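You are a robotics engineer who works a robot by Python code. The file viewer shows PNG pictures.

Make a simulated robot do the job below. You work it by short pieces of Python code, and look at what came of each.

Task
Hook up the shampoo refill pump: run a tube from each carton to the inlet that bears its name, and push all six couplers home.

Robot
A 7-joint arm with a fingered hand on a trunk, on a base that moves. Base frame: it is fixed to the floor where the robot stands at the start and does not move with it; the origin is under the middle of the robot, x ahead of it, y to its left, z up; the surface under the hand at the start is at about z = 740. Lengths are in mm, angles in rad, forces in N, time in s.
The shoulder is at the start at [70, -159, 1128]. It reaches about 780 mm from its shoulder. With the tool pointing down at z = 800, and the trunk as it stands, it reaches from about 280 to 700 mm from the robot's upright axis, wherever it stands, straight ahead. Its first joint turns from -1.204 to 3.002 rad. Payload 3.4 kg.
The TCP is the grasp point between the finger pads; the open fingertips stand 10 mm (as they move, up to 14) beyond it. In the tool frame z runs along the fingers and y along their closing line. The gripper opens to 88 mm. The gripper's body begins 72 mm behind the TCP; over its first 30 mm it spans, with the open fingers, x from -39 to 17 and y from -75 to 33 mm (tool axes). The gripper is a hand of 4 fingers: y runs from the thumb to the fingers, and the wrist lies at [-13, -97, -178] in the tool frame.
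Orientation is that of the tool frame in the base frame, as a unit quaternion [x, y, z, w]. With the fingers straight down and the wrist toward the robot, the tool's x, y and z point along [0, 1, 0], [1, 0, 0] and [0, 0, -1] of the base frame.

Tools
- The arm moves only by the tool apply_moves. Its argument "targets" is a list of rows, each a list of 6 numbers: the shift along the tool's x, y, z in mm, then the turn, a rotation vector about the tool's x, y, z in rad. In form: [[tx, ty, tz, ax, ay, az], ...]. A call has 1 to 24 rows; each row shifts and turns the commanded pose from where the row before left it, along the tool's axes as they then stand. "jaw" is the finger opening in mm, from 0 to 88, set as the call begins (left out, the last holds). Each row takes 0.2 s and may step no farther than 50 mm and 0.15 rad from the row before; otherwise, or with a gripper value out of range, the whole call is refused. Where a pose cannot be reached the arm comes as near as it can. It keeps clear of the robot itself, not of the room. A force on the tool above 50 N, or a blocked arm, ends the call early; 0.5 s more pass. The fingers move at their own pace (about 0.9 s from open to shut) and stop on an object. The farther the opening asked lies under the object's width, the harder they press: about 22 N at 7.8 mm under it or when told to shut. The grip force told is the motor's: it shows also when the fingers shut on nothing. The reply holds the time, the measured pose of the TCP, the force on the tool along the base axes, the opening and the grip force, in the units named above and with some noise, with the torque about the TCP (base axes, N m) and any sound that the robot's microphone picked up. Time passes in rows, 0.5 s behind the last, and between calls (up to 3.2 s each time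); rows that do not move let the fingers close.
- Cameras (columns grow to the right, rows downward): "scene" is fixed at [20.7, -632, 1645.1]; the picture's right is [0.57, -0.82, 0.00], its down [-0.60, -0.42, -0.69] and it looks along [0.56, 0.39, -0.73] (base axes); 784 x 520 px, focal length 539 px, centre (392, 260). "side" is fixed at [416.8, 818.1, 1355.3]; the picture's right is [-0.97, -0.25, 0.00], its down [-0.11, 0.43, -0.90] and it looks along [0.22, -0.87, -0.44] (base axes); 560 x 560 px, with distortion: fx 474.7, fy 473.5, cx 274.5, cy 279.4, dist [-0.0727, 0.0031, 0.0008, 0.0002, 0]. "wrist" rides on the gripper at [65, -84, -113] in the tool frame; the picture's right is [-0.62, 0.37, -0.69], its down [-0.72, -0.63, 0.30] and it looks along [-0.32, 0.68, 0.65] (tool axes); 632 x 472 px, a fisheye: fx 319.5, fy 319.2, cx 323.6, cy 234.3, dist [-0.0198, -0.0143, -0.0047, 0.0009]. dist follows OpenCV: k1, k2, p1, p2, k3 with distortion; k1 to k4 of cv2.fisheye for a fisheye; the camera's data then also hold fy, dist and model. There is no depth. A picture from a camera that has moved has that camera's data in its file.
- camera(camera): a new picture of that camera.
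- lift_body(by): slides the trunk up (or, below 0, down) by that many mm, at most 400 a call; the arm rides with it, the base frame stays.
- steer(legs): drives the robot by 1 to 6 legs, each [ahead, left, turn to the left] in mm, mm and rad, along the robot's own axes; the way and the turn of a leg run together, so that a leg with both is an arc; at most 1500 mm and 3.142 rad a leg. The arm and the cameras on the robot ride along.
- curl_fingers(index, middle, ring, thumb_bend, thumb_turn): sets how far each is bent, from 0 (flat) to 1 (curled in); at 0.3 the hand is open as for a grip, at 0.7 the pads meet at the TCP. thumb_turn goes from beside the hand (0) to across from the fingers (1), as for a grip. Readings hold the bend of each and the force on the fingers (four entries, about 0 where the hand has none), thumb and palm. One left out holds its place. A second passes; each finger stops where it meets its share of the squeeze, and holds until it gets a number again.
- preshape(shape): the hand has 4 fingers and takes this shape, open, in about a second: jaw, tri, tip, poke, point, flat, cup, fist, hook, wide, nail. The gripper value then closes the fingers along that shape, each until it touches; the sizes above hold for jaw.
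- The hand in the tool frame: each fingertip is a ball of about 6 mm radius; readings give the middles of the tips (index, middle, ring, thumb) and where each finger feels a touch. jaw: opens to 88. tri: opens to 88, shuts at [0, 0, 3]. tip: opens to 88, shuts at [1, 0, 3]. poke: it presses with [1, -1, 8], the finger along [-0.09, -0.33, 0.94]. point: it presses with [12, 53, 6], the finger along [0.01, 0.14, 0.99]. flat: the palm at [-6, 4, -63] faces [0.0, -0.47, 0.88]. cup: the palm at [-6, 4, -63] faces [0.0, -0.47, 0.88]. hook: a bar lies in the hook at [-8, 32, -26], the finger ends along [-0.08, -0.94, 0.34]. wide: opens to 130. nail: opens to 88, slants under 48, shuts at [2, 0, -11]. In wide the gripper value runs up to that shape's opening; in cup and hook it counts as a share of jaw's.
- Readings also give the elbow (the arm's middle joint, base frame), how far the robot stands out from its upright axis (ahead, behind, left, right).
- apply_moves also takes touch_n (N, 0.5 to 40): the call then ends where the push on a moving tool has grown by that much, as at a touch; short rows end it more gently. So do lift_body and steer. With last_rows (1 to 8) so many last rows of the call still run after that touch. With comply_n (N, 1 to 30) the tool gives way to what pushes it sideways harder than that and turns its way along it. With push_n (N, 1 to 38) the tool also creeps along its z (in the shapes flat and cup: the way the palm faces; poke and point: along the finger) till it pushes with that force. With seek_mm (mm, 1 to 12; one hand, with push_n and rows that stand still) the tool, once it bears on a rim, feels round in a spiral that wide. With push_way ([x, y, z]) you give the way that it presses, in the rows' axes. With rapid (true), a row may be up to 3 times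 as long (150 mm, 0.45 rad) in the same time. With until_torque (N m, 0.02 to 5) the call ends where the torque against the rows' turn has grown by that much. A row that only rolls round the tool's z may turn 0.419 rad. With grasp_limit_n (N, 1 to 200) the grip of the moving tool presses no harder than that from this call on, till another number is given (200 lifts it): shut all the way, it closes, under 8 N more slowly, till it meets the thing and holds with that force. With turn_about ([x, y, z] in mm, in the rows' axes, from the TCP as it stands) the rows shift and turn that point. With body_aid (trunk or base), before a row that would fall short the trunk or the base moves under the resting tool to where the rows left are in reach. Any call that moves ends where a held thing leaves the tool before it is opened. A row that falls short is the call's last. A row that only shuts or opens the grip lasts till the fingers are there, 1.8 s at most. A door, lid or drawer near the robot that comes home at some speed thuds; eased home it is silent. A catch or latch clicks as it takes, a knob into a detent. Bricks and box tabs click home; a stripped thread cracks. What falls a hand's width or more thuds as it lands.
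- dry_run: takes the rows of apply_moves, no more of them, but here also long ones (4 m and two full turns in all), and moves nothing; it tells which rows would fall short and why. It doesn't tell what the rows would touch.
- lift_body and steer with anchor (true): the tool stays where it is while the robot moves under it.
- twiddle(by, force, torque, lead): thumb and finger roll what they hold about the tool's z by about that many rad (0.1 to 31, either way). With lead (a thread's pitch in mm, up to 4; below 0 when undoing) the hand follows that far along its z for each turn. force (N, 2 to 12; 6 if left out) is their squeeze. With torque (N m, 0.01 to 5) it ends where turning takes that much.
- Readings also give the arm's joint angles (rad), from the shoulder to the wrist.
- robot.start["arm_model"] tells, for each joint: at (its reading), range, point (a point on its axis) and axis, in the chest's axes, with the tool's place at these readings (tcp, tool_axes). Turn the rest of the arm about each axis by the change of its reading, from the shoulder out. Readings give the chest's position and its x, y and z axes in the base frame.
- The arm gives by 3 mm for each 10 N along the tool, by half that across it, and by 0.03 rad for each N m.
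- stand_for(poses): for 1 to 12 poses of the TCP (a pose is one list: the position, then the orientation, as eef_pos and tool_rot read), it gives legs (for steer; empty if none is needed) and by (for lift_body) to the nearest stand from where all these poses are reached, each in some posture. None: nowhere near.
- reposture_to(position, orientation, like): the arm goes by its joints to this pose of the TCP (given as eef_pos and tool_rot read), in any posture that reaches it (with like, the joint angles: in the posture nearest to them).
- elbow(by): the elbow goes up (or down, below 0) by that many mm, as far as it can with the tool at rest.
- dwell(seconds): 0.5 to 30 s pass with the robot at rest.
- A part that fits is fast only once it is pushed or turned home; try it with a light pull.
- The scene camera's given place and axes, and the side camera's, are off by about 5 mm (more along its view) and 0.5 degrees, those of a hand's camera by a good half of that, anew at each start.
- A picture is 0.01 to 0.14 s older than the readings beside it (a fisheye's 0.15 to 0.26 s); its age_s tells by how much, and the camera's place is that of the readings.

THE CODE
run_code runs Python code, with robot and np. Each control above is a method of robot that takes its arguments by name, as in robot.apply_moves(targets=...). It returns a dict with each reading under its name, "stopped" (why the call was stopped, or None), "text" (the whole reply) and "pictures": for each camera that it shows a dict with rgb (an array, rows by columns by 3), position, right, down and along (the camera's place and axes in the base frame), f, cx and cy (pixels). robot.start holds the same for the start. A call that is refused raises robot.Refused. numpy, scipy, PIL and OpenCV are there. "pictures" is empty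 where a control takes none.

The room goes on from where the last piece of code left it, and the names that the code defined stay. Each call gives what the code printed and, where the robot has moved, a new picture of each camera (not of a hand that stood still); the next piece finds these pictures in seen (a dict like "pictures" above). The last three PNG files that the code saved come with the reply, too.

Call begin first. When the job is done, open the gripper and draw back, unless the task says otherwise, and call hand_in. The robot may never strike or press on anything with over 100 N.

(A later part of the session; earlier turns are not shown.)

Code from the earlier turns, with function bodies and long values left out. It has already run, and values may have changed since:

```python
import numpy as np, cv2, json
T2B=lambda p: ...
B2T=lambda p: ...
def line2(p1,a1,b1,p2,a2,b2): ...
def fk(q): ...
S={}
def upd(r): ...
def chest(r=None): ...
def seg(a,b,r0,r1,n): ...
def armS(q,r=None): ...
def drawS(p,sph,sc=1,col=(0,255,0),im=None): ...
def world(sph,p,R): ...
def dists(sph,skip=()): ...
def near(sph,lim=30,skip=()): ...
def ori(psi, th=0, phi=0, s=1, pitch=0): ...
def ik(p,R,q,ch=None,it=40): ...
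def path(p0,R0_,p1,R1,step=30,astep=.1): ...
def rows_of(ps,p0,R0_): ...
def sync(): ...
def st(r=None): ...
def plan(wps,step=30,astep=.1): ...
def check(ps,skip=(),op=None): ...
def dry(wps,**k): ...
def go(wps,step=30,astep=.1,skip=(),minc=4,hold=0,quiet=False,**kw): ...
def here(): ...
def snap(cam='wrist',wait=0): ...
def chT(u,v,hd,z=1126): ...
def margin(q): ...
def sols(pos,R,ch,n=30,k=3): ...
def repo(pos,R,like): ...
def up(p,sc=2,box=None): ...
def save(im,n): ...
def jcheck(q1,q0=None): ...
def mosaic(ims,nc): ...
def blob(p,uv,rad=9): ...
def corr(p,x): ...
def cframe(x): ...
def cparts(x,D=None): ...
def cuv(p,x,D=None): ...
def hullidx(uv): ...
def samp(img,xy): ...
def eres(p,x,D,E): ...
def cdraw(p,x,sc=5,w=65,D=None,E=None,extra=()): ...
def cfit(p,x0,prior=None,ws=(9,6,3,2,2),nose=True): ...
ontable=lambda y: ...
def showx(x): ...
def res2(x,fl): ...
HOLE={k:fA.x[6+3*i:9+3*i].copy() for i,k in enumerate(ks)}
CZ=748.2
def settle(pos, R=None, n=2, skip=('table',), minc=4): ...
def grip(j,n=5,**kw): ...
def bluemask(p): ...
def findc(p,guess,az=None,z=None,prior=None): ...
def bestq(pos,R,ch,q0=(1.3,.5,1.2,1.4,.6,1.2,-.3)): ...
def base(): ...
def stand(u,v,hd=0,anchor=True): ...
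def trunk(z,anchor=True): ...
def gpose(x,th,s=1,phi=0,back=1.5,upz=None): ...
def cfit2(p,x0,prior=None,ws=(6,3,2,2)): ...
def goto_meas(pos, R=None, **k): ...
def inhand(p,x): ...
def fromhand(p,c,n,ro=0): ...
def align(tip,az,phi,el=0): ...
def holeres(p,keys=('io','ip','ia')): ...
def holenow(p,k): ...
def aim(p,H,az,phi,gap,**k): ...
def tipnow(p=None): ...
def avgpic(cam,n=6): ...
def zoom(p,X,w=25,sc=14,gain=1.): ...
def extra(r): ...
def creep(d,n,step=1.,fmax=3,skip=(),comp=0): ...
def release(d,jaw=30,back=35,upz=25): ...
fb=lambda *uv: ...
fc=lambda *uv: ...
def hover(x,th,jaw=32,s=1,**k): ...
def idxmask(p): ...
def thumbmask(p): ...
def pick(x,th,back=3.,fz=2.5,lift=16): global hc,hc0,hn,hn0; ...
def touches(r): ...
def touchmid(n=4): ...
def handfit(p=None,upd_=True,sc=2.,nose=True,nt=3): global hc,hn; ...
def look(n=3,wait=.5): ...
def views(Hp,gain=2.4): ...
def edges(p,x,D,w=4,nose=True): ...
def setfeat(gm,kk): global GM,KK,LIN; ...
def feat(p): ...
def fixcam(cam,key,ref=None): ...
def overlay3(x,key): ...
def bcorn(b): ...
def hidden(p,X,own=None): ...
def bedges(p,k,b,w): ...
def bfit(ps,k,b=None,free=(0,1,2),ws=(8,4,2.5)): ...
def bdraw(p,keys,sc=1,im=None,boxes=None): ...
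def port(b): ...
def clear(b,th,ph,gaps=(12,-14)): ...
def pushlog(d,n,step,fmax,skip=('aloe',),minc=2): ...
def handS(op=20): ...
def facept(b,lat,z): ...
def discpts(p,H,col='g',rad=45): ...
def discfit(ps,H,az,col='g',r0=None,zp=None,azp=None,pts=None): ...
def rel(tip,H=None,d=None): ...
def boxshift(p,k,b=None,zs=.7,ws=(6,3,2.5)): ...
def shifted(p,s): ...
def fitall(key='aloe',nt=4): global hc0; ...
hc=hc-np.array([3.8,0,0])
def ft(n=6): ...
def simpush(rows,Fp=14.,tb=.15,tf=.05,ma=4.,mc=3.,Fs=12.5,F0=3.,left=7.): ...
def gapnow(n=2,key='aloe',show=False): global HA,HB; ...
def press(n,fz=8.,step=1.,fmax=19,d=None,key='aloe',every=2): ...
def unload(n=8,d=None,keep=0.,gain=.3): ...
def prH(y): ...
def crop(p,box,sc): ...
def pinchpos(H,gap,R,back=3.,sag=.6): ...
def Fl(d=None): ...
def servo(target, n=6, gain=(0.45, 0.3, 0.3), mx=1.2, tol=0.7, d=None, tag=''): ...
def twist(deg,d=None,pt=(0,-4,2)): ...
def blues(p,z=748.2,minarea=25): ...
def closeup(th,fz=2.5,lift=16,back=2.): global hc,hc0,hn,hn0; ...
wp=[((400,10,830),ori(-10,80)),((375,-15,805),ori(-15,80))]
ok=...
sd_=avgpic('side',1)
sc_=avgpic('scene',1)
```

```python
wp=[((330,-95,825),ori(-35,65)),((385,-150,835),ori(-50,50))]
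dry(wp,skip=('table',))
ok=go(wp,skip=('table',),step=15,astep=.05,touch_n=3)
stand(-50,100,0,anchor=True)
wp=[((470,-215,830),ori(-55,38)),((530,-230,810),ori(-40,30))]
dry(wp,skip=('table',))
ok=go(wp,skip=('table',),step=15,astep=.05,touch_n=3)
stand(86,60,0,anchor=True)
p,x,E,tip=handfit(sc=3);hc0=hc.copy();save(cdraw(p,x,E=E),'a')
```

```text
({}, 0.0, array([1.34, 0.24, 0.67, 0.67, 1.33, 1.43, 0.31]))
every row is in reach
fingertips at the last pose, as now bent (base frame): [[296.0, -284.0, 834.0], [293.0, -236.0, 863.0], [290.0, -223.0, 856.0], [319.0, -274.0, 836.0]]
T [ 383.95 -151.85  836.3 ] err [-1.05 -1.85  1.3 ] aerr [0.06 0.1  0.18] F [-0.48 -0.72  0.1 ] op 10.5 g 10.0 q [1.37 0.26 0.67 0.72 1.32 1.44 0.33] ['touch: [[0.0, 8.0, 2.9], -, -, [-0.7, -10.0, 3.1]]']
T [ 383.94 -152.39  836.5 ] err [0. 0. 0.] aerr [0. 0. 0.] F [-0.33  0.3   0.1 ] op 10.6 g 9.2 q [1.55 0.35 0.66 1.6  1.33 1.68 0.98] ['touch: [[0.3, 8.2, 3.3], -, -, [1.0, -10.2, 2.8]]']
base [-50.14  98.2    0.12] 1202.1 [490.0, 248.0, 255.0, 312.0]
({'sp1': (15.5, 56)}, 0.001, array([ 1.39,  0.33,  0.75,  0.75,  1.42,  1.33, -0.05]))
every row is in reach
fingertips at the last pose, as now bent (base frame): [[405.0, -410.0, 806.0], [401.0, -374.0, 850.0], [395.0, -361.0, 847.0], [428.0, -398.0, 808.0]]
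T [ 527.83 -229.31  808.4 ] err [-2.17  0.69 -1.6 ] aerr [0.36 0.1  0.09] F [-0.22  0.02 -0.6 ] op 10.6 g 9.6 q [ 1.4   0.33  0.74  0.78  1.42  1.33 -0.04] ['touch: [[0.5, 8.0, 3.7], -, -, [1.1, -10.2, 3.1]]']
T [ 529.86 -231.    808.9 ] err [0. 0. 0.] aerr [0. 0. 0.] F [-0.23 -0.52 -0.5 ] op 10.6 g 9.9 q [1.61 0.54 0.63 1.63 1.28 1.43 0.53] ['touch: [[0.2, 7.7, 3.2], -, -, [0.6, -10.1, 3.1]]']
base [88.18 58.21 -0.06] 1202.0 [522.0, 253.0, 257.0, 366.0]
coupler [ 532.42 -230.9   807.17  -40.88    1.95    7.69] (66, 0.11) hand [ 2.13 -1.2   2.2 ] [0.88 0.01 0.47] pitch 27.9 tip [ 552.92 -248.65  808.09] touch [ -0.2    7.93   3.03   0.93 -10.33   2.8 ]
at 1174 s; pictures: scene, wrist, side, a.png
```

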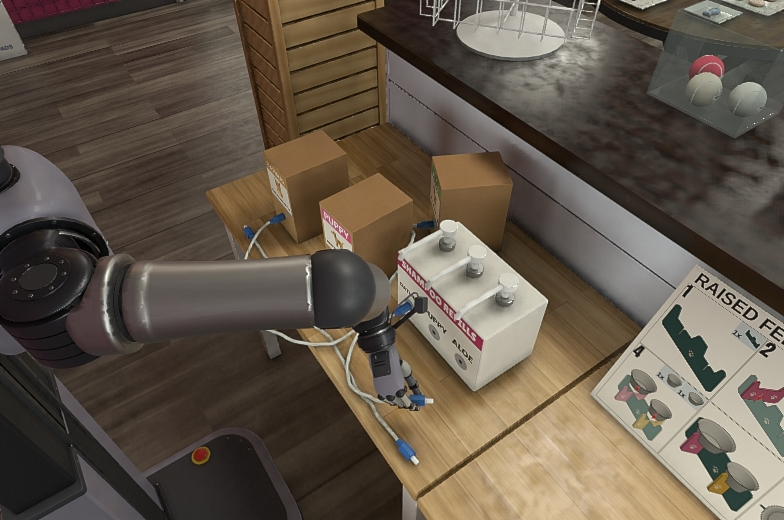

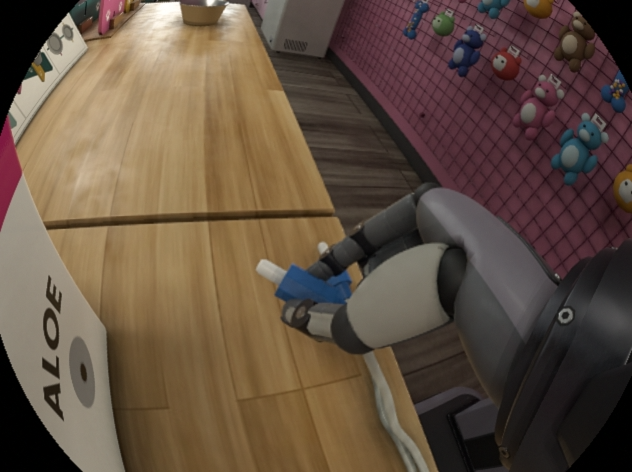

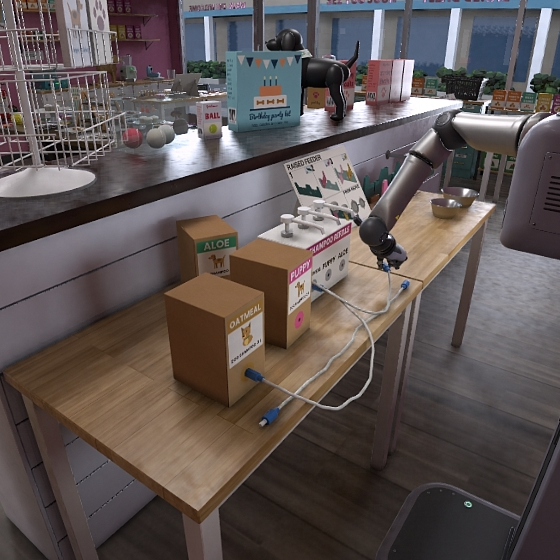

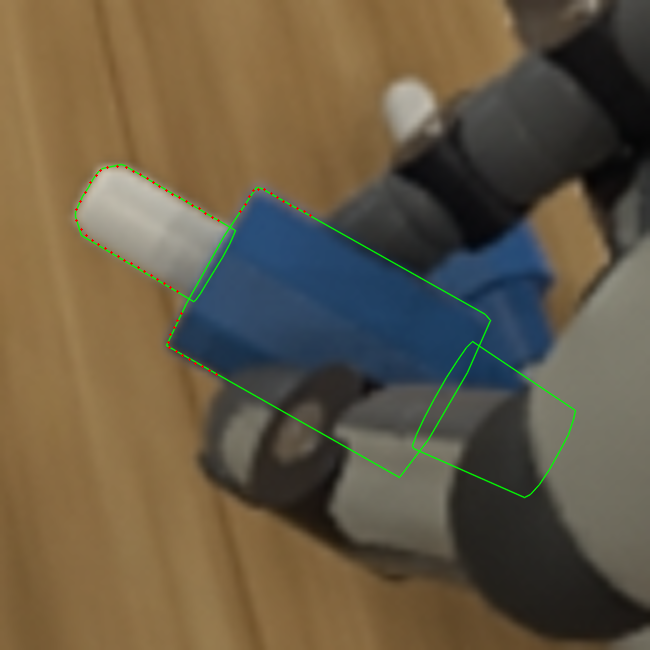

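```python
Hi=HOLE['ia'].copy();U3=np.array([1.,0,0])
a1=align(Hi-U3*75+[0,-10,4],-12,12);a2=align(Hi-U3*45,0,19);a3=align(Hi-U3*20,0,19)
dry([a1,a2,a3,align(Hi+U3*18,0,19)],skip=('table',))
go([a1,a2],skip=('table',),step=10,astep=.06,touch_n=3)
pa=look();holeres(pa)
go([a3],skip=('table',),step=8)
p,x,E,tip=handfit(nt=4);holeres(p);hc0=(hc0+hc)/2
H=holenow(p,'ia');rel(tip,H,U3)
save(np.hstack([cdraw(p,x,E=E),zoom(p,Hi,65,5,1.3)]),'a')
```

```text
({'sp1': (5.7, 56), 'sp2': (8.2, 57), 'pump': (4.4, 0)}, 0.001, array([1.68, 0.62, 0.51, 1.5 , 0.95, 0.71, 0.07]))
every row is in reach
fingertips at the last pose, as now bent (base frame): [[521.0, -429.0, 784.0], [491.0, -420.0, 830.0], [478.0, -413.0, 829.0], [529.0, -407.0, 794.0]]
T [ 573.47 -206.41  789.8 ] err [-1.05  0.58 -0.43] aerr [-0.3  -0.11 -0.19] F [ 0.18  0.93 -0.1 ] op 10.6 g 9.9 q [1.74 0.74 0.46 1.78 0.71 0.83 0.27] ['touch: [[-0.2, 8.9, 3.0], -, -, [0.6, -10.8, 3.3]]']
ip [-1.45  0.24] shift [0.49 0.57 0.38]
ia [-1.39 -0.18] shift [0.64 0.38 0.2 ]
T [ 598.16 -207.19  790.3 ] err [-1.36 -0.21  0.07] aerr [-0.38  0.11 -0.03] F [-0.1  -0.57  0.7 ] op 10.6 g 10.4 q [1.72 0.69 0.47 1.68 0.8  0.78 0.21] ['touch: [[-0.3, 7.7, 2.9], -, -, [0.4, -9.7, 3.4]]']
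coupler [ 601.21 -204.64  788.52   -0.6     1.36   25.89] (80, 0.24) hand [ 2.09 -0.9   2.89] [0.89 0.02 0.45] pitch 26.6 tip [ 628.33 -204.93  789.17] touch [ 0.02  7.9   2.93  0.85 -9.7   3.  ]
ip [0.65 0.23] shift [-0.31 -0.09 -0.12]
ia [0.35 0.8 ] shift [-0.35  0.22 -0.16]
tip-hole along,left,z [-20.86   0.36  -0.41]
at 1184 s; pictures: scene, wrist, side, a.png
```

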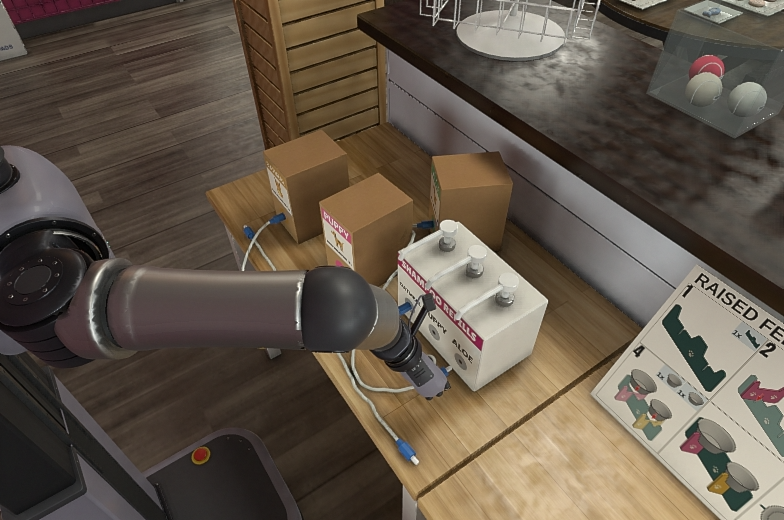

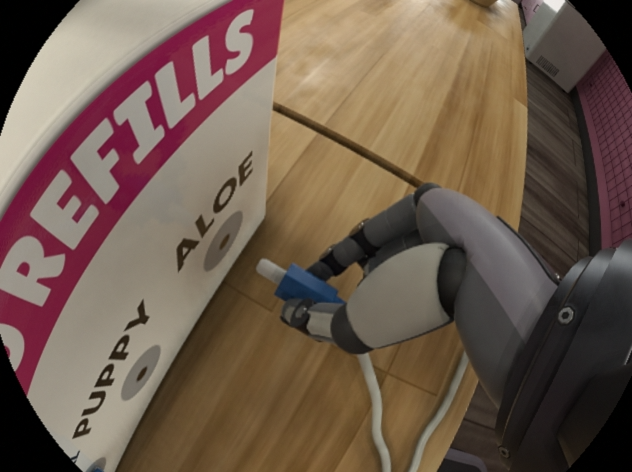

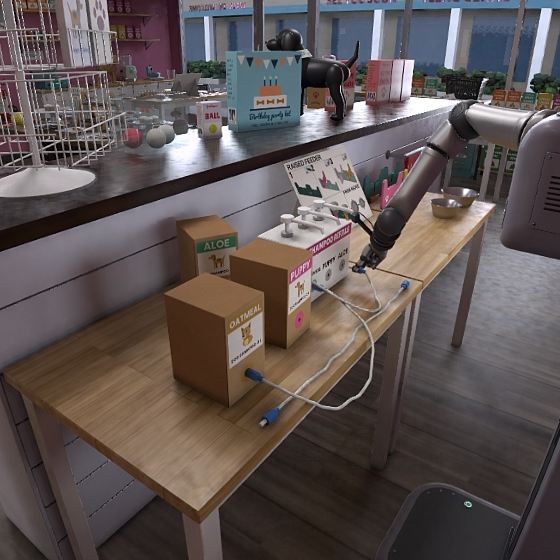

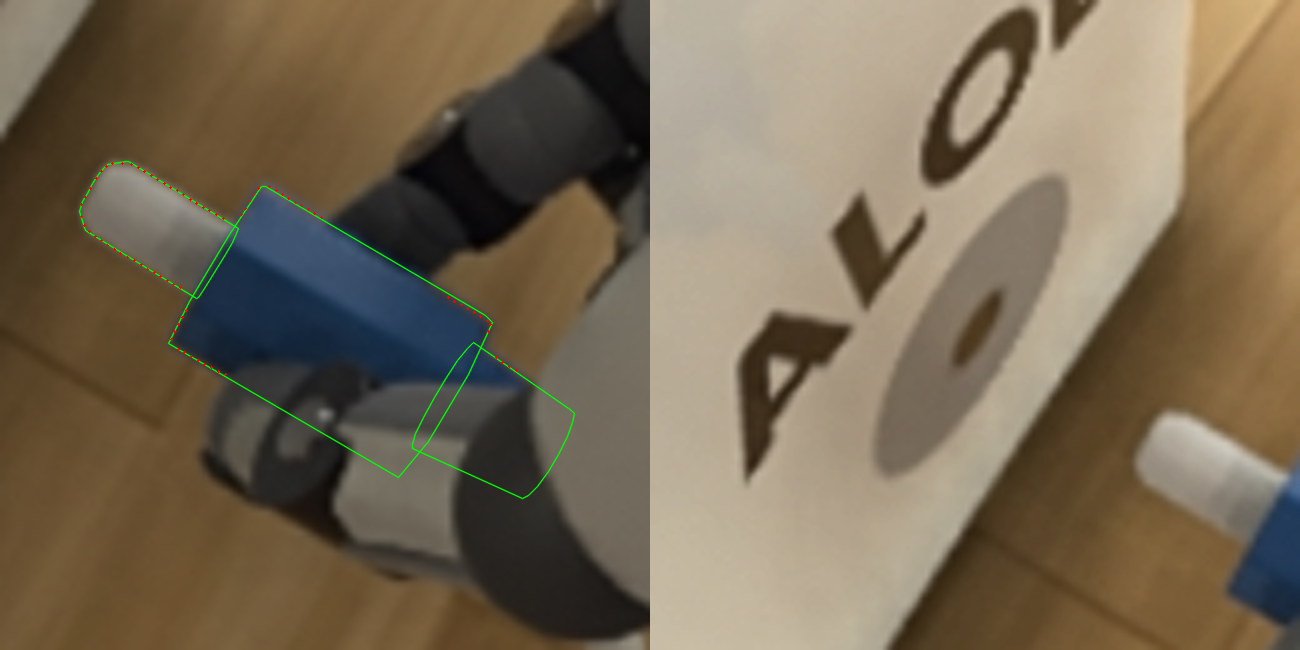

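```python
for ph in (15,17,19,21,23):
    pos,R=align(Hi+U3*17,0,ph);print(ph,near(world(handS(10),T2B(pos),R),30,('table',)))
aim(p,H,0,19.5,7,skip=('table',))
p,x,E,tip=handfit(nt=4);holeres(p);hc0=(hc0+hc)/2
H=holenow(p,'ia');rel(tip,H,U3)
sd_=avgpic('side',1);sc_=avgpic('scene',1)
save(np.hstack([zoom(p,Hi,65,5,1.3),up(sd_,5,(280,180,410,310)),up(sc_,5,(390,250,520,380))]),'a')
```

```text
15 {'pump': (5.7, 0), 'sp1': (-6.2, 56), 'sp2': (17.4, 57)}
17 {'pump': (5.7, 0), 'sp1': (-0.3, 56), 'sp2': (12.5, 57)}
19 {'pump': (5.7, 0), 'sp1': (5.6, 56), 'sp2': (7.5, 57)}
21 {'pump': (5.7, 0), 'sp1': (11.6, 56), 'sp2': (2.6, 57)}
23 {'pump': (5.7, 0), 'sp1': (17.7, 56), 'sp2': (-2.2, 57)}
T [ 612.93 -206.93  792.2 ] err [-0.49  0.75  0.86] aerr [-0.21  0.04 -0.15] F [ 0.5  -1.31  0.1 ] op 10.6 g 10.2 q [1.73 0.66 0.47 1.62 0.91 0.72 0.1 ] ['touch: [[0.4, 7.9, 3.2], -, -, [0.7, -10.6, 3.5]]']
coupler [ 614.76 -204.7   790.22    0.85   -1.33   26.27] (77, 0.31) hand [ 1.65 -0.95  2.77] [0.88 0.01 0.47] pitch 28.0 tip [ 641.88 -204.3   789.6 ] touch [ 0.08  8.05  3.15  0.05 -9.95  3.12]
ip [ 0.22 -0.5 ] shift [ 0.04 -0.28 -0.07]
hole not seen
tip-hole along,left,z [-7.66  1.21 -0.14]
at 1188 s; pictures: scene, wrist, side, a.png
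```

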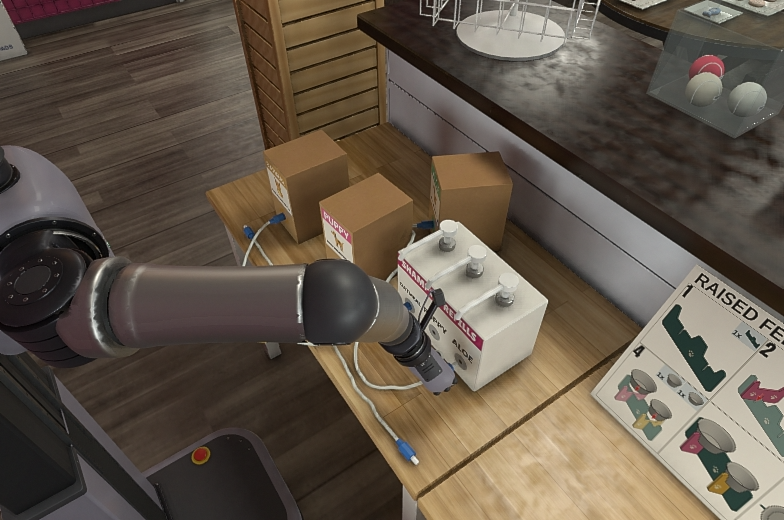

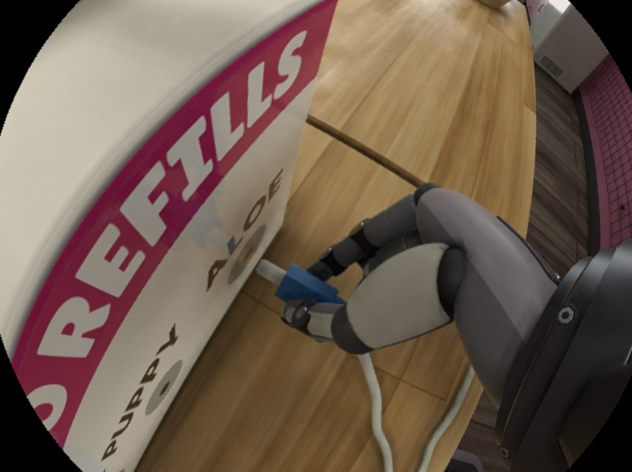

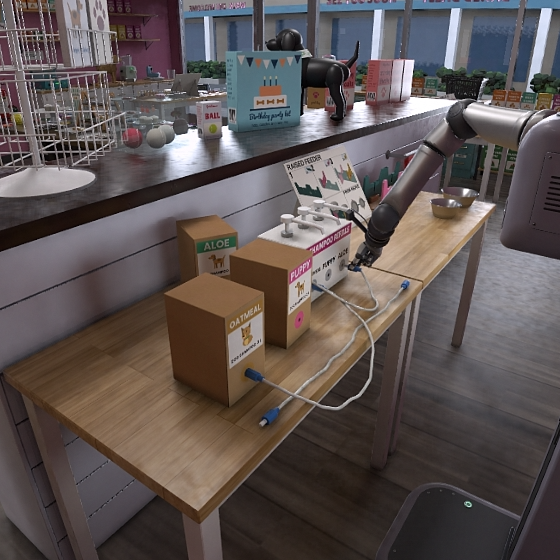

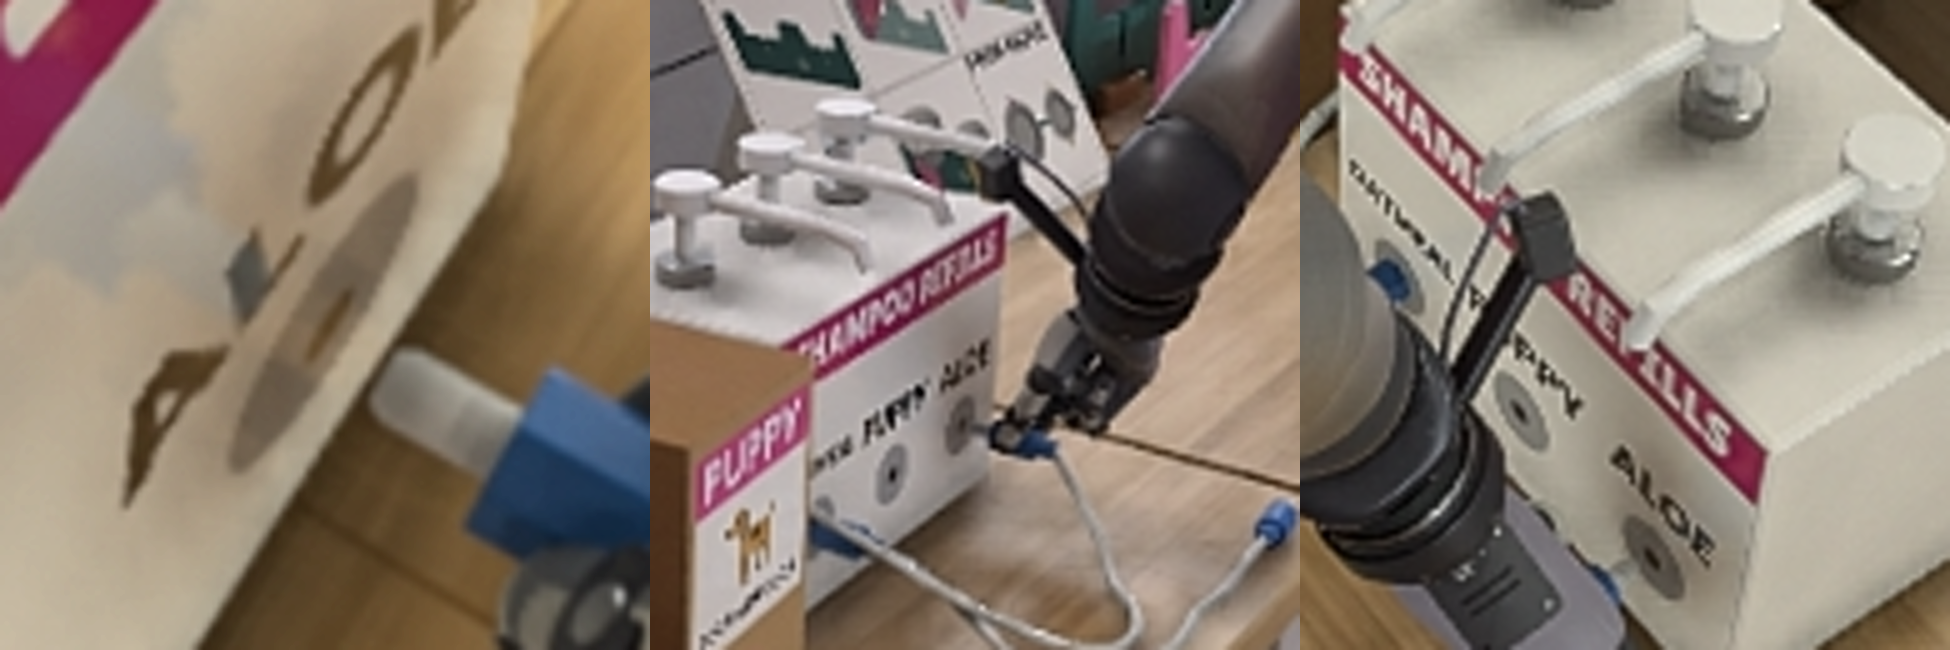

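```python
go([(here()+[5.5,-.9,0],None)],hold=2,step=3,quiet=True,skip=('table',))
creep(U3,9,1.1,4.0,skip=('table',),comp=.1)
p=look(1);sd_=avgpic('side',2);sc_=avgpic('scene',2)
save(np.hstack([zoom(p,Hi,65,5,1.3),zoom(sd_,Hi,13,25,1.3),zoom(sc_,Hi,13,25,1.3)]),'a')
```

```text
0 tip [ 650.19 -206.56  789.99] F [ 0.06 -0.02 -0.43] g 9.2 [0.3, 10.1, 3.6] [1.4, -12.9, 2.7] []
1 tip [ 650.13 -205.84  789.99] F [ 0.29 -0.05 -0.02] g 10.3 [0.3, 10.1, 3.6] [1.4, -12.9, 2.7] []
2 tip [ 650.56 -206.11  789.19] F [-0.17 -0.13 -0.24] g 9.6 [0.3, 10.1, 3.6] [1.4, -12.9, 2.7] []
3 tip [ 652.12 -207.12  788.89] F [ 0.33 -0.21 -0.46] g 9.7 [0.3, 10.1, 3.6] [1.4, -12.9, 2.7] []
4 tip [ 652.97 -204.85  789.82] F [-0.62 -0.65 -0.6 ] g 10.5 [0.3, 10.1, 3.6] [1.4, -12.9, 2.7] []
5 tip [ 653.86 -206.65  790.12] F [-1.67 -0.52 -0.88] g 10.0 [0.3, 10.1, 3.6] [1.4, -12.9, 2.7] []
6 tip [ 655.07 -207.58  790.12] F [-2.75 -0.21 -0.58] g 21.9 [0.3, 10.1, 3.6] [-0.2, -13.2, 2.3] []
7 tip [ 655.05 -207.56  790.28] F [-2.73  0.18 -0.36] g 22.2 [0.3, 10.1, 3.6] [-0.3, -11.8, 2.6] []
8 tip [ 655.81 -207.05  789.41] F [-4.43 -0.2  -0.55] g 22.0 [0.3, 10.1, 3.6] [-0.3, -11.8, 2.6] []
at 1198 s; pictures: scene, wrist, side, a.png
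```

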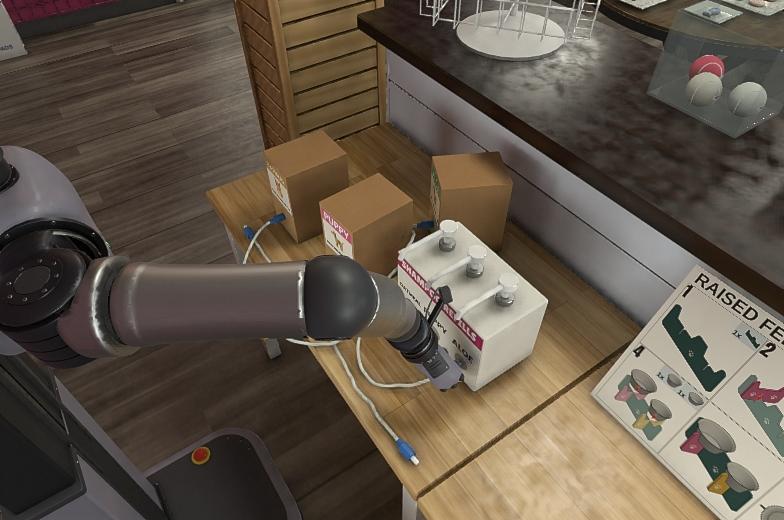

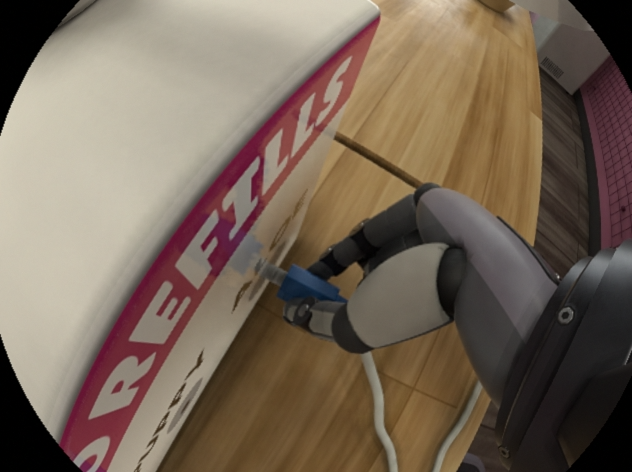

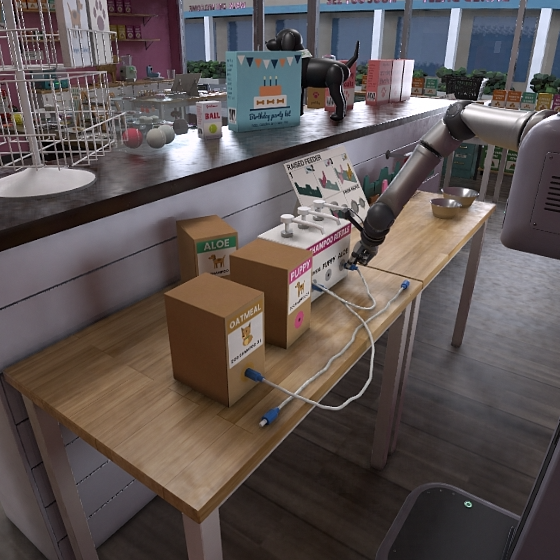

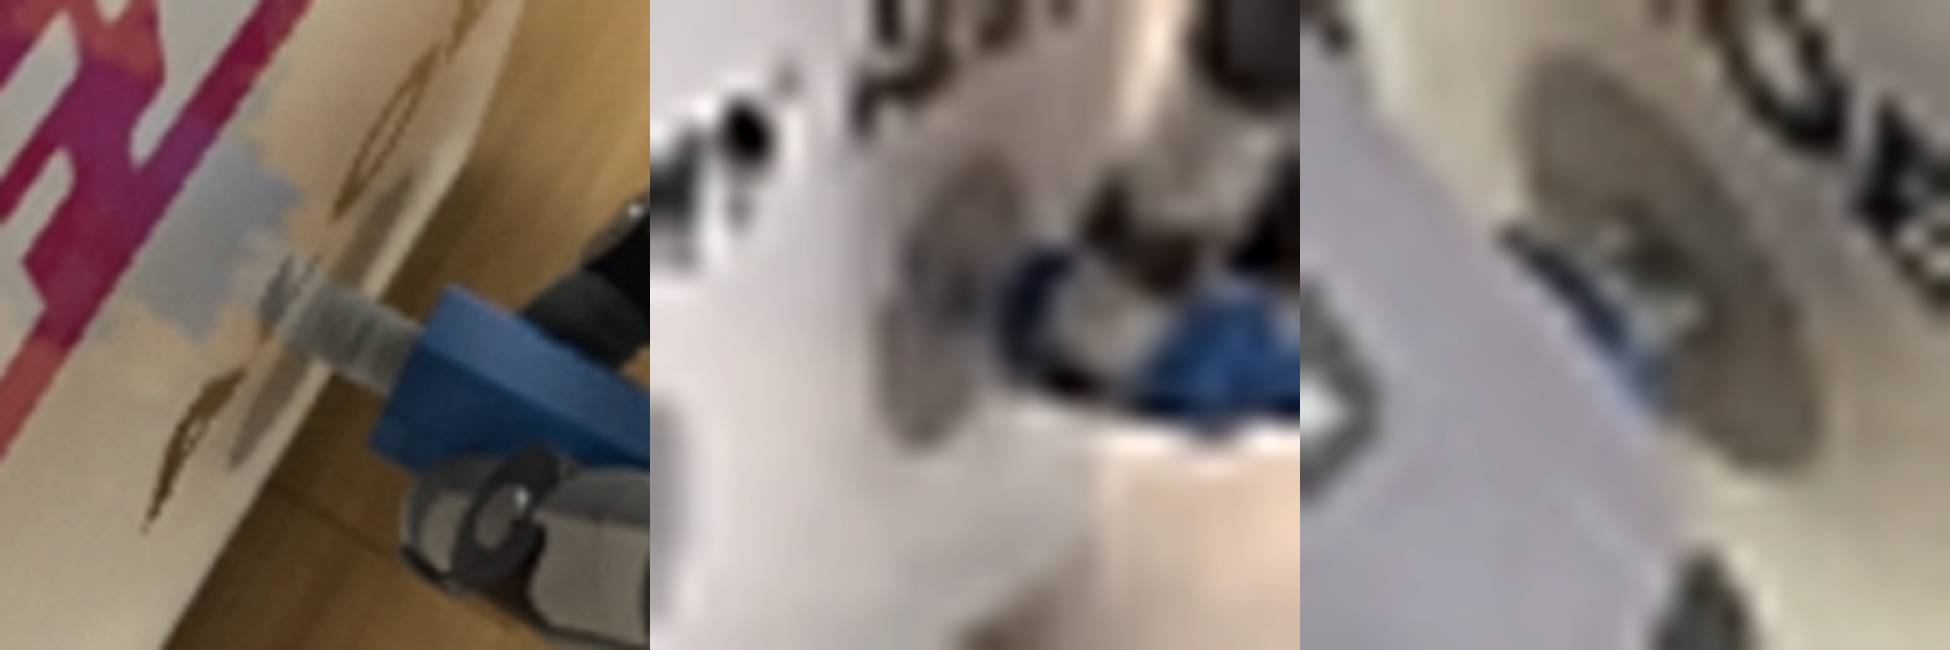

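```python
creep(U3,18,1.0,18,skip=('table',),comp=.15)
p=look(1);save(zoom(p,Hi,65,8,1.3),'a')
```

```text
0 tip [ 655.85 -207.14  790.82] F [-5.27 -0.32 -0.39] g 22.4 [0.3, 10.1, 3.6] [-0.3, -11.8, 2.6] []
1 tip [ 657.81 -205.42  789.6 ] F [-3.77  1.09  0.01] g 22.2 [0.3, 10.1, 3.6] [1.1, -11.8, 1.5] []
2 tip [ 658.68 -205.29  790.72] F [-4.97  0.72 -0.42] g 22.2 [0.3, 10.1, 3.6] [1.1, -11.8, 1.5] []
3 tip [ 659.28 -206.03  788.52] F [-6.11  0.32 -0.03] g 22.0 [0.3, 10.1, 3.6] [1.1, -11.8, 1.5] []
4 tip [ 659.54 -206.14  788.66] F [-6.66 -0.09 -0.86] g 21.8 [0.3, 10.1, 3.6] [1.1, -11.8, 1.5] []
5 tip [ 660.15 -206.95  789.41] F [-7.99 -0.34 -0.12] g 22.1 [0.3, 10.1, 3.6] [1.1, -11.8, 1.5] []
6 tip [ 660.6  -207.23  789.66] F [-8.6   1.18 -0.44] g 22.0 [0.3, 10.1, 3.6] [0.2, -12.1, 1.8] []
7 tip [ 662.57 -206.23  789.38] F [-11.28   1.29  -0.56] g 21.4 [0.3, 10.1, 3.6] [0.2, -12.1, 1.8] []
8 tip [ 663.05 -206.37  789.38] F [-12.76   0.55  -0.75] g 22.0 [-0.2, 11.0, 2.9] [-0.6, -12.7, 2.0] []
9 tip [ 662.27 -206.52  787.8 ] F [-12.99   0.45   0.2 ] g 22.0 [-0.2, 11.0, 2.9] [-0.6, -12.7, 2.0] []
10 tip [ 662.67 -206.21  787.89] F [-12.96  -0.75  -0.2 ] g 21.7 [-0.2, 11.0, 2.9] [-0.6, -12.7, 2.0] []
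11 tip [ 665.42 -205.23  788.66] F [-11.47   0.16   0.2 ] g 22.2 [-0.2, 11.0, 2.9] [1.2, -12.8, 2.1] ['heard: snap']
at 1210 s; pictures: scene, wrist, side, a.png
```

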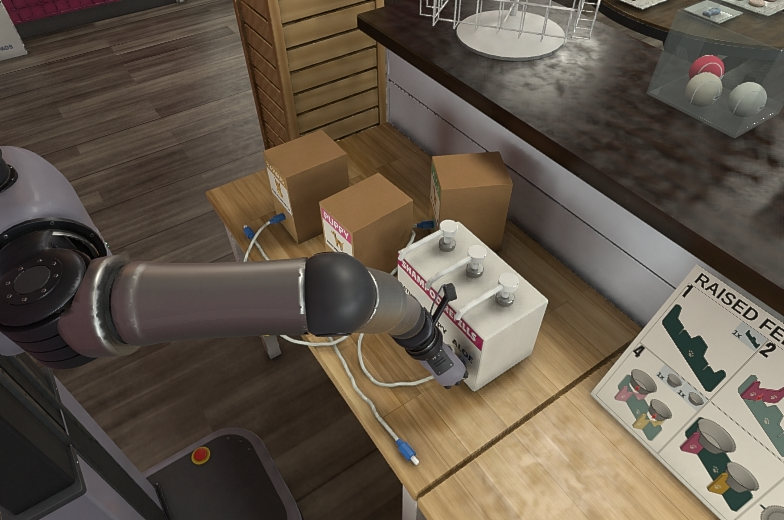

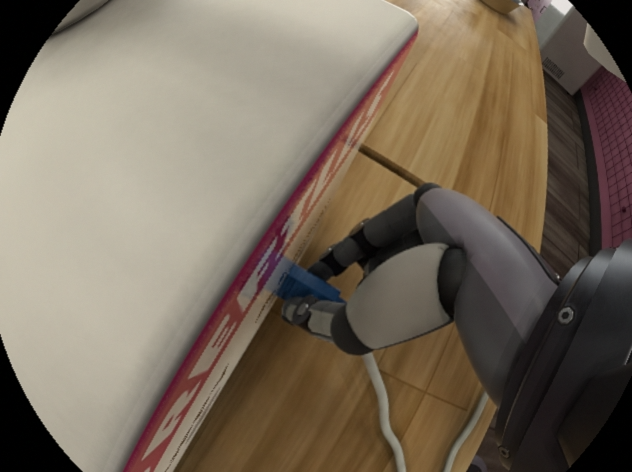

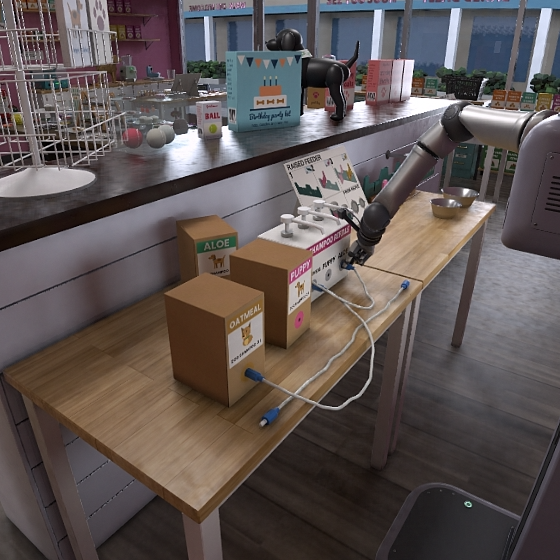

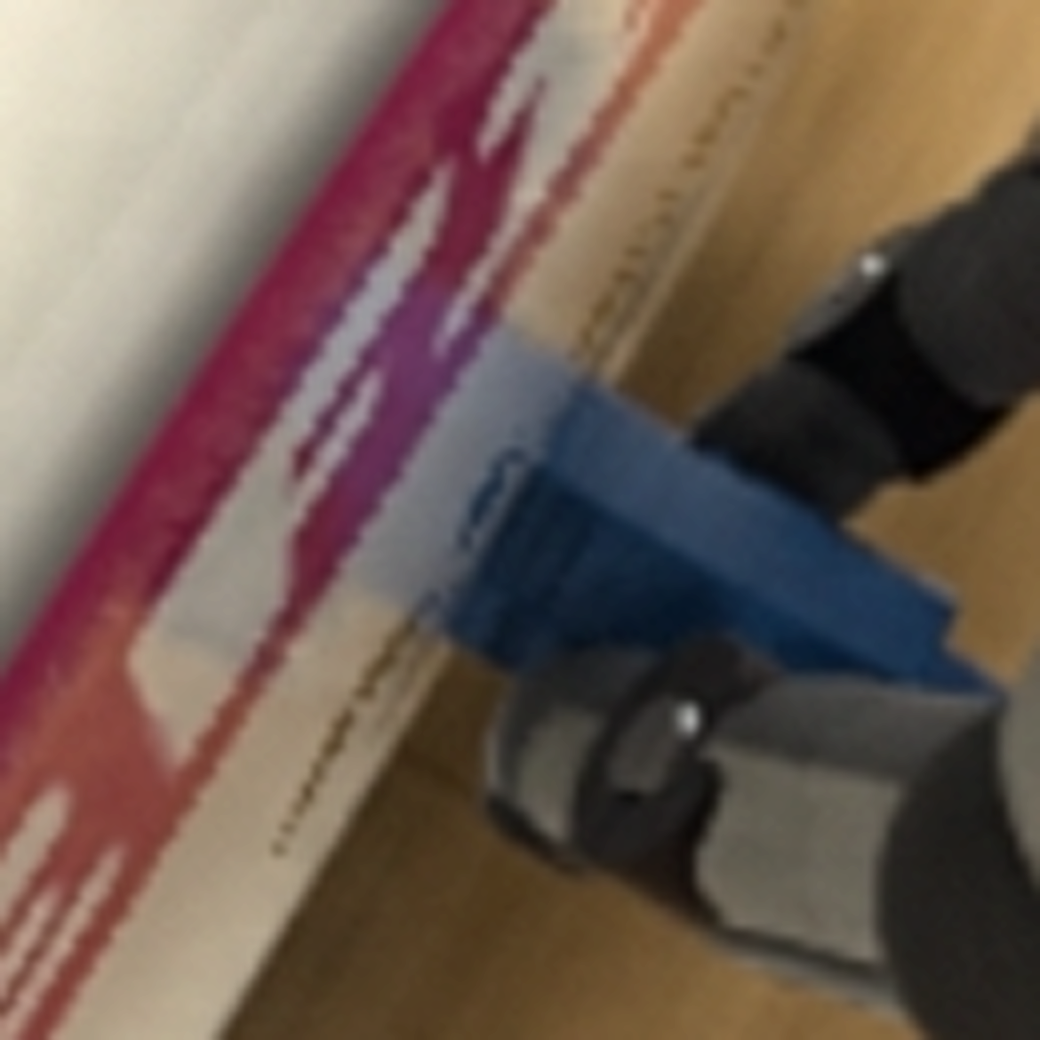

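```python
HB=Hi.copy()
servo((14,0,0),3,d=U3);servo((0,0,0),7,mx=2.,d=U3);servo((-6,0,0),5,mx=1.5,d=U3);servo((0,0,0),5,mx=1.5,d=U3);sync()
grip(30,5)
go([(here()+[-25,0,14],None),(here()+[-55,0,35],None)],step=8,minc=0,skip=('table',))
p=look();save(zoom(p,Hi-U3*15,65,8,1.3),'a')
```

```text
0 tcp [-13.6  -1.9   1.1] F [11.4  1.4  1.2] 21.7 [-0.2, 11.0, 2.9] [1.2, -12.8, 2.1] []
 1 tcp [-12.9  -2.2   0.9] F [13.8  0.2  0. ] 21.4 [-0.2, 11.0, 2.9] [1.2, -12.8, 2.1] []
 0 tcp [-13.2  -2.2   1.1] F [11.2 -0.1 -0.4] 21.9 [-0.2, 11.0, 2.9] [1.2, -12.8, 2.1] []
 1 tcp [-14.4  -2.3   2.7] F [ 7.9 -0.3 -0.9] 22.6 [-0.2, 11.0, 2.9] [1.8, -13.2, 2.4] []
 2 tcp [-14.9  -2.4   2.6] F [ 5.2 -0.4 -1.1] 22.0 [2.2, 11.2, 3.2] [1.8, -13.2, 2.4] []
 3 tcp [-16.  -2.   1.] F [ 2.   0.  -1.4] 21.9 [2.2, 11.2, 3.2] [1.8, -13.2, 2.4] []
 4 tcp [-16.1  -2.4   0.6] F [ 0.9 -0.2  1. ] 9.9 [0.2, 11.4, 3.4] [1.9, -13.8, 3.4] []
 5 tcp [-16.4  -2.3   0.7] F [-0.9 -1.1  0.4] 10.3 [1.0, 11.1, 4.4] [1.9, -13.8, 3.4] []
 6 tcp [-15.7  -2.7   1. ] F [-0.8 -0.8  0.5] 9.7 [1.7, 9.7, 3.7] [1.6, -14.6, 2.4] []
 0 tcp [-15.7  -2.5   1.2] F [-2.3 -0.8  0.3] 21.9 [1.2, 9.5, 3.1] [2.0, -12.9, 3.0] []
 1 tcp [-16.1  -2.4   1.4] F [-5.3  0.3  0.1] 22.0 [0.8, 9.5, 3.4] [2.0, -12.9, 3.0] []
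 2 tcp [-16.   -1.6   0.7] F [-6.4  0.1  0.1] 22.0 [0.8, 9.5, 3.4] [2.0, -12.9, 3.0] []
 0 tcp [-15.5  -1.9   0.7] F [-3.8  0.1  0.1] 21.8 [0.8, 9.5, 3.4] [2.0, -12.9, 3.0] []
 1 tcp [-14.8  -2.6   1.2] F [-1.4  0.5  0.1] 10.3 [0.8, 9.8, 3.2] [0.9, -14.5, 3.5] []
 2 tcp [-15.   -3.2   1.5] F [-0.8  0.5  0.2] 16.4 [3.1, 10.0, 4.2] [0.9, -14.5, 3.5] []
 3 tcp [-15.2  -2.6   1.1] F [-1.  -0.3  0.4] 9.7 [1.1, 11.5, 3.0] [0.9, -14.5, 3.5] []
 4 tcp [-14.9  -3.    1.2] F [0.6 1.  0.2] 9.8 [1.1, 11.5, 3.0] [0.3, -14.1, 3.0] []
T [ 634.57 -208.98  790.5 ] err [-0.04 -0.44 -0.4 ] aerr [0. 0. 0.] F [-0.24  0.46  0.07] op 28.5 g 0.0 q [1.7  0.61 0.48 1.51 1.   0.68 0.03] 
  tips [[0.5, 21.5, 4.2], [-8.2, -3.9, -40.2], [-21.6, -6.5, -47.2], [0.3, -22.3, 3.2]] [0.0, 0.0, 0.0, 0.1, 0.0, 0.0]
T [ 579.82 -207.63  826.8 ] err [0.21 0.9  0.9 ] aerr [0. 0. 0.] F [-0.04 -0.44 -0.3 ] op 28.5 g 0.1 q [1.87 0.78 0.43 1.84 0.84 0.82 0.13]
at 1233 s; pictures: scene, wrist, side, a.png
```

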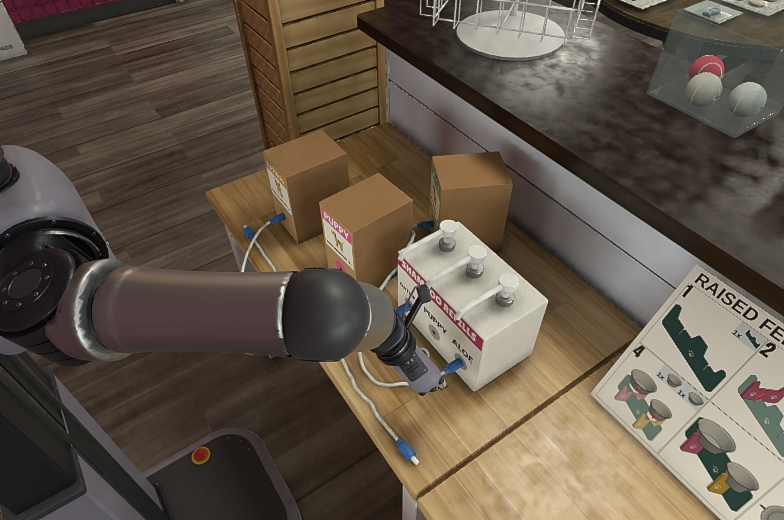

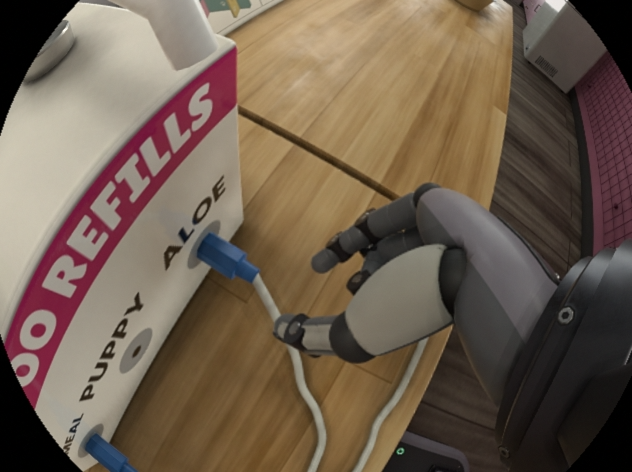

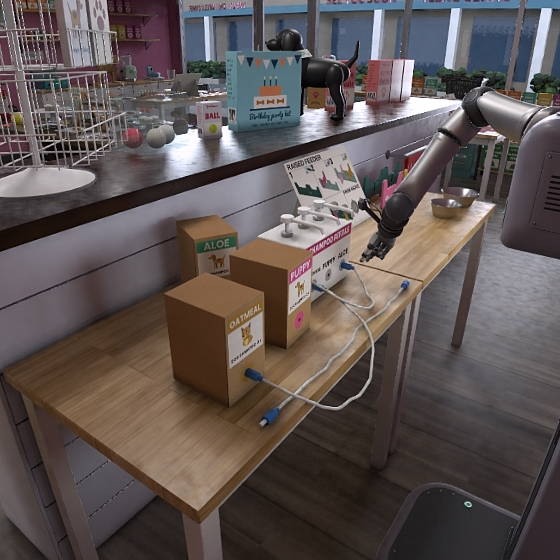

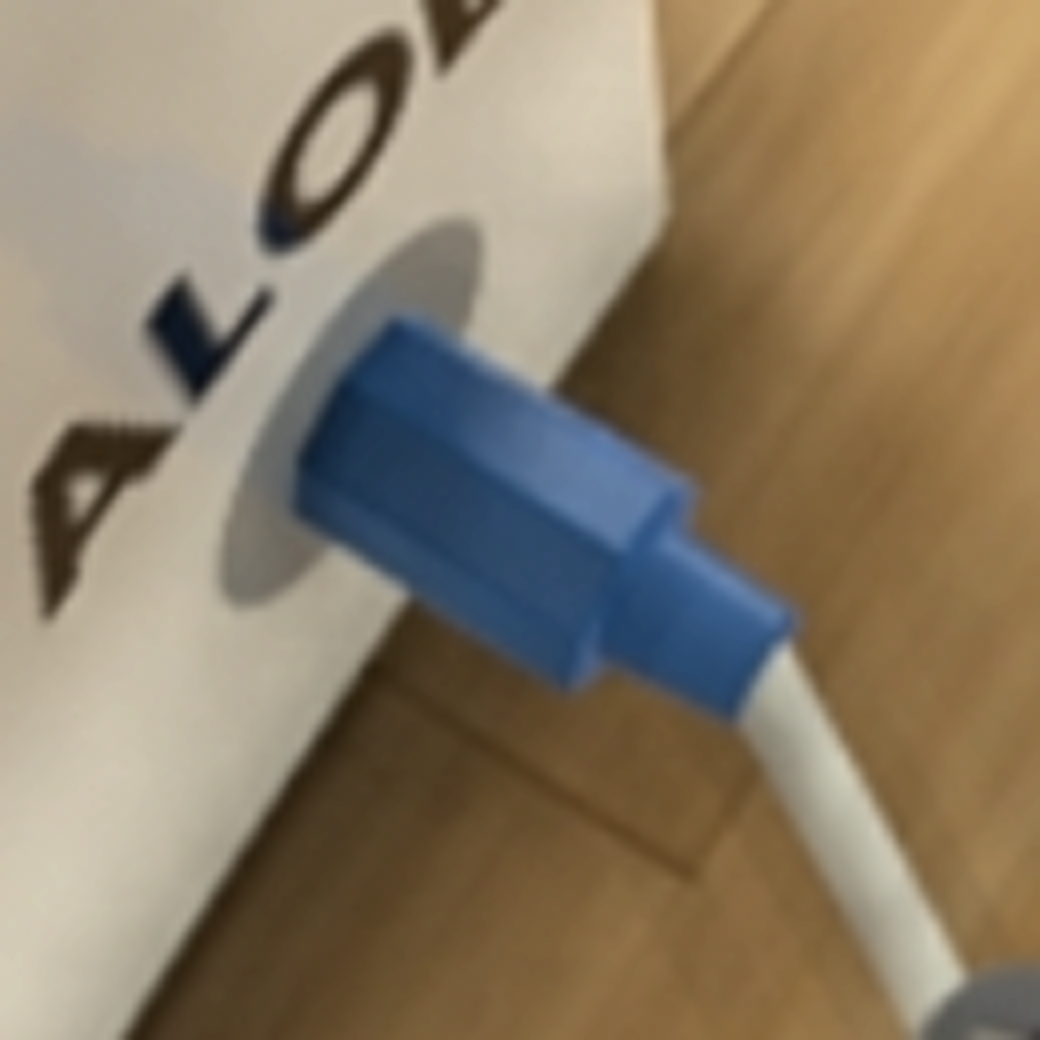

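```python
x0=np.array([480,-269,CZ,np.radians(-88),0,0]);pos,R=hover(x0,30);print(pos)
wp=[((520,-225,830),ori(-15,30,8)),((485,-250,805),ori(-55,30,0)),(pos+[0,0,10],R)]
dry(wp,skip=('table',))
```

```text
[ 479.63 -258.51  770.4 ]
({'sp2': (24.7, 54), 'sp1': (12.5, 54)}, 0.001, array([1.41, 0.59, 0.79, 1.23, 1.76, 1.52, 0.75]))
every row is in reach
fingertips at the last pose, as now bent (base frame): [[337.0, -408.0, 778.0], [370.0, -388.0, 812.0], [377.0, -375.0, 811.0], [378.0, -421.0, 779.0]]
at 1233 s; pictures: scene, wrist, side
```

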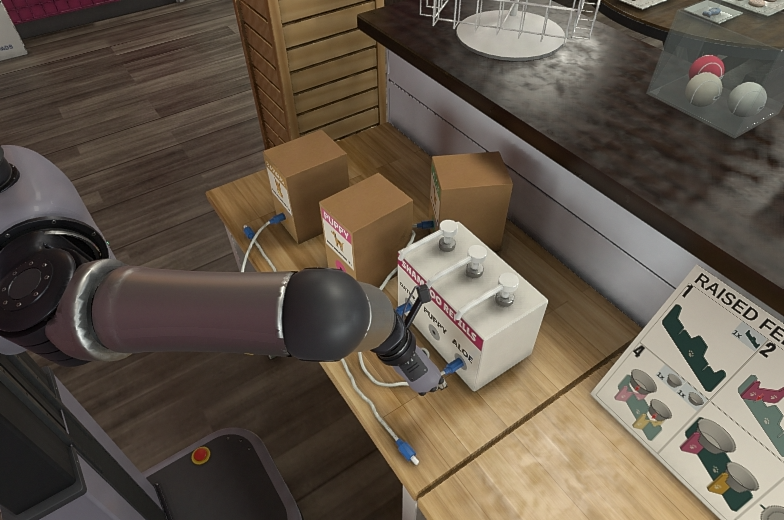

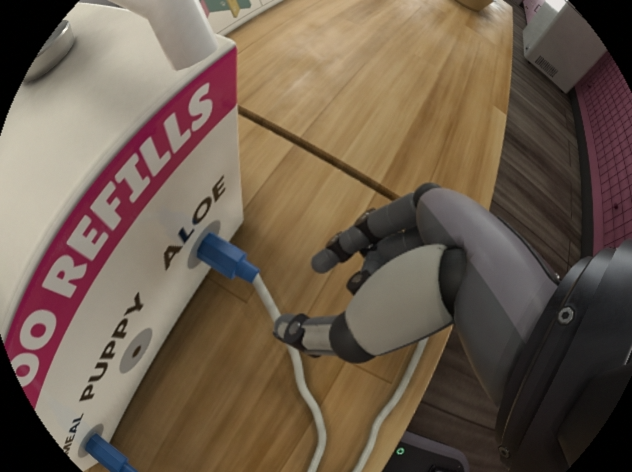

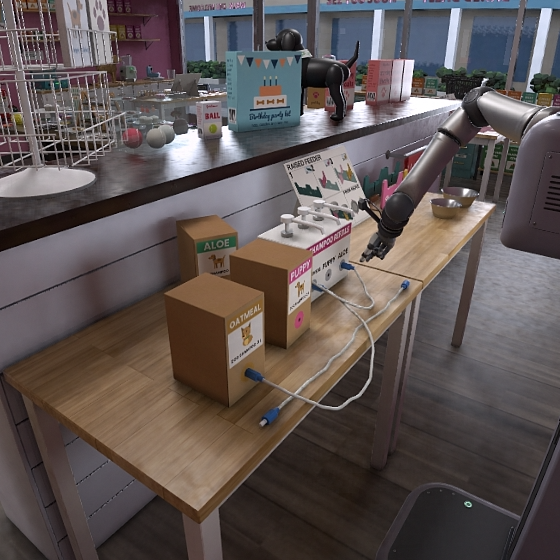

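```python
go(wp,skip=('table',),step=15,astep=.06)
p=look();x,E=findc(p,x0[:2],-88);save(cdraw(p,x,E=E),'a');xBr=x.copy()
```

```text
T [ 479.72 -258.39  780.6 ] err [0.09 0.12 0.2 ] aerr [0.41 0.14 0.16] F [ 0.42 -0.27  0.7 ] op 28.5 g 0.0 q [1.43 0.58 0.76 1.23 1.78 1.51 0.74] 
coupler [ 480.87 -273.38  748.25  -86.18   -0.9     3.85] (100, 0.14)
at 1241 s; pictures: scene, wrist, side, a.png
```

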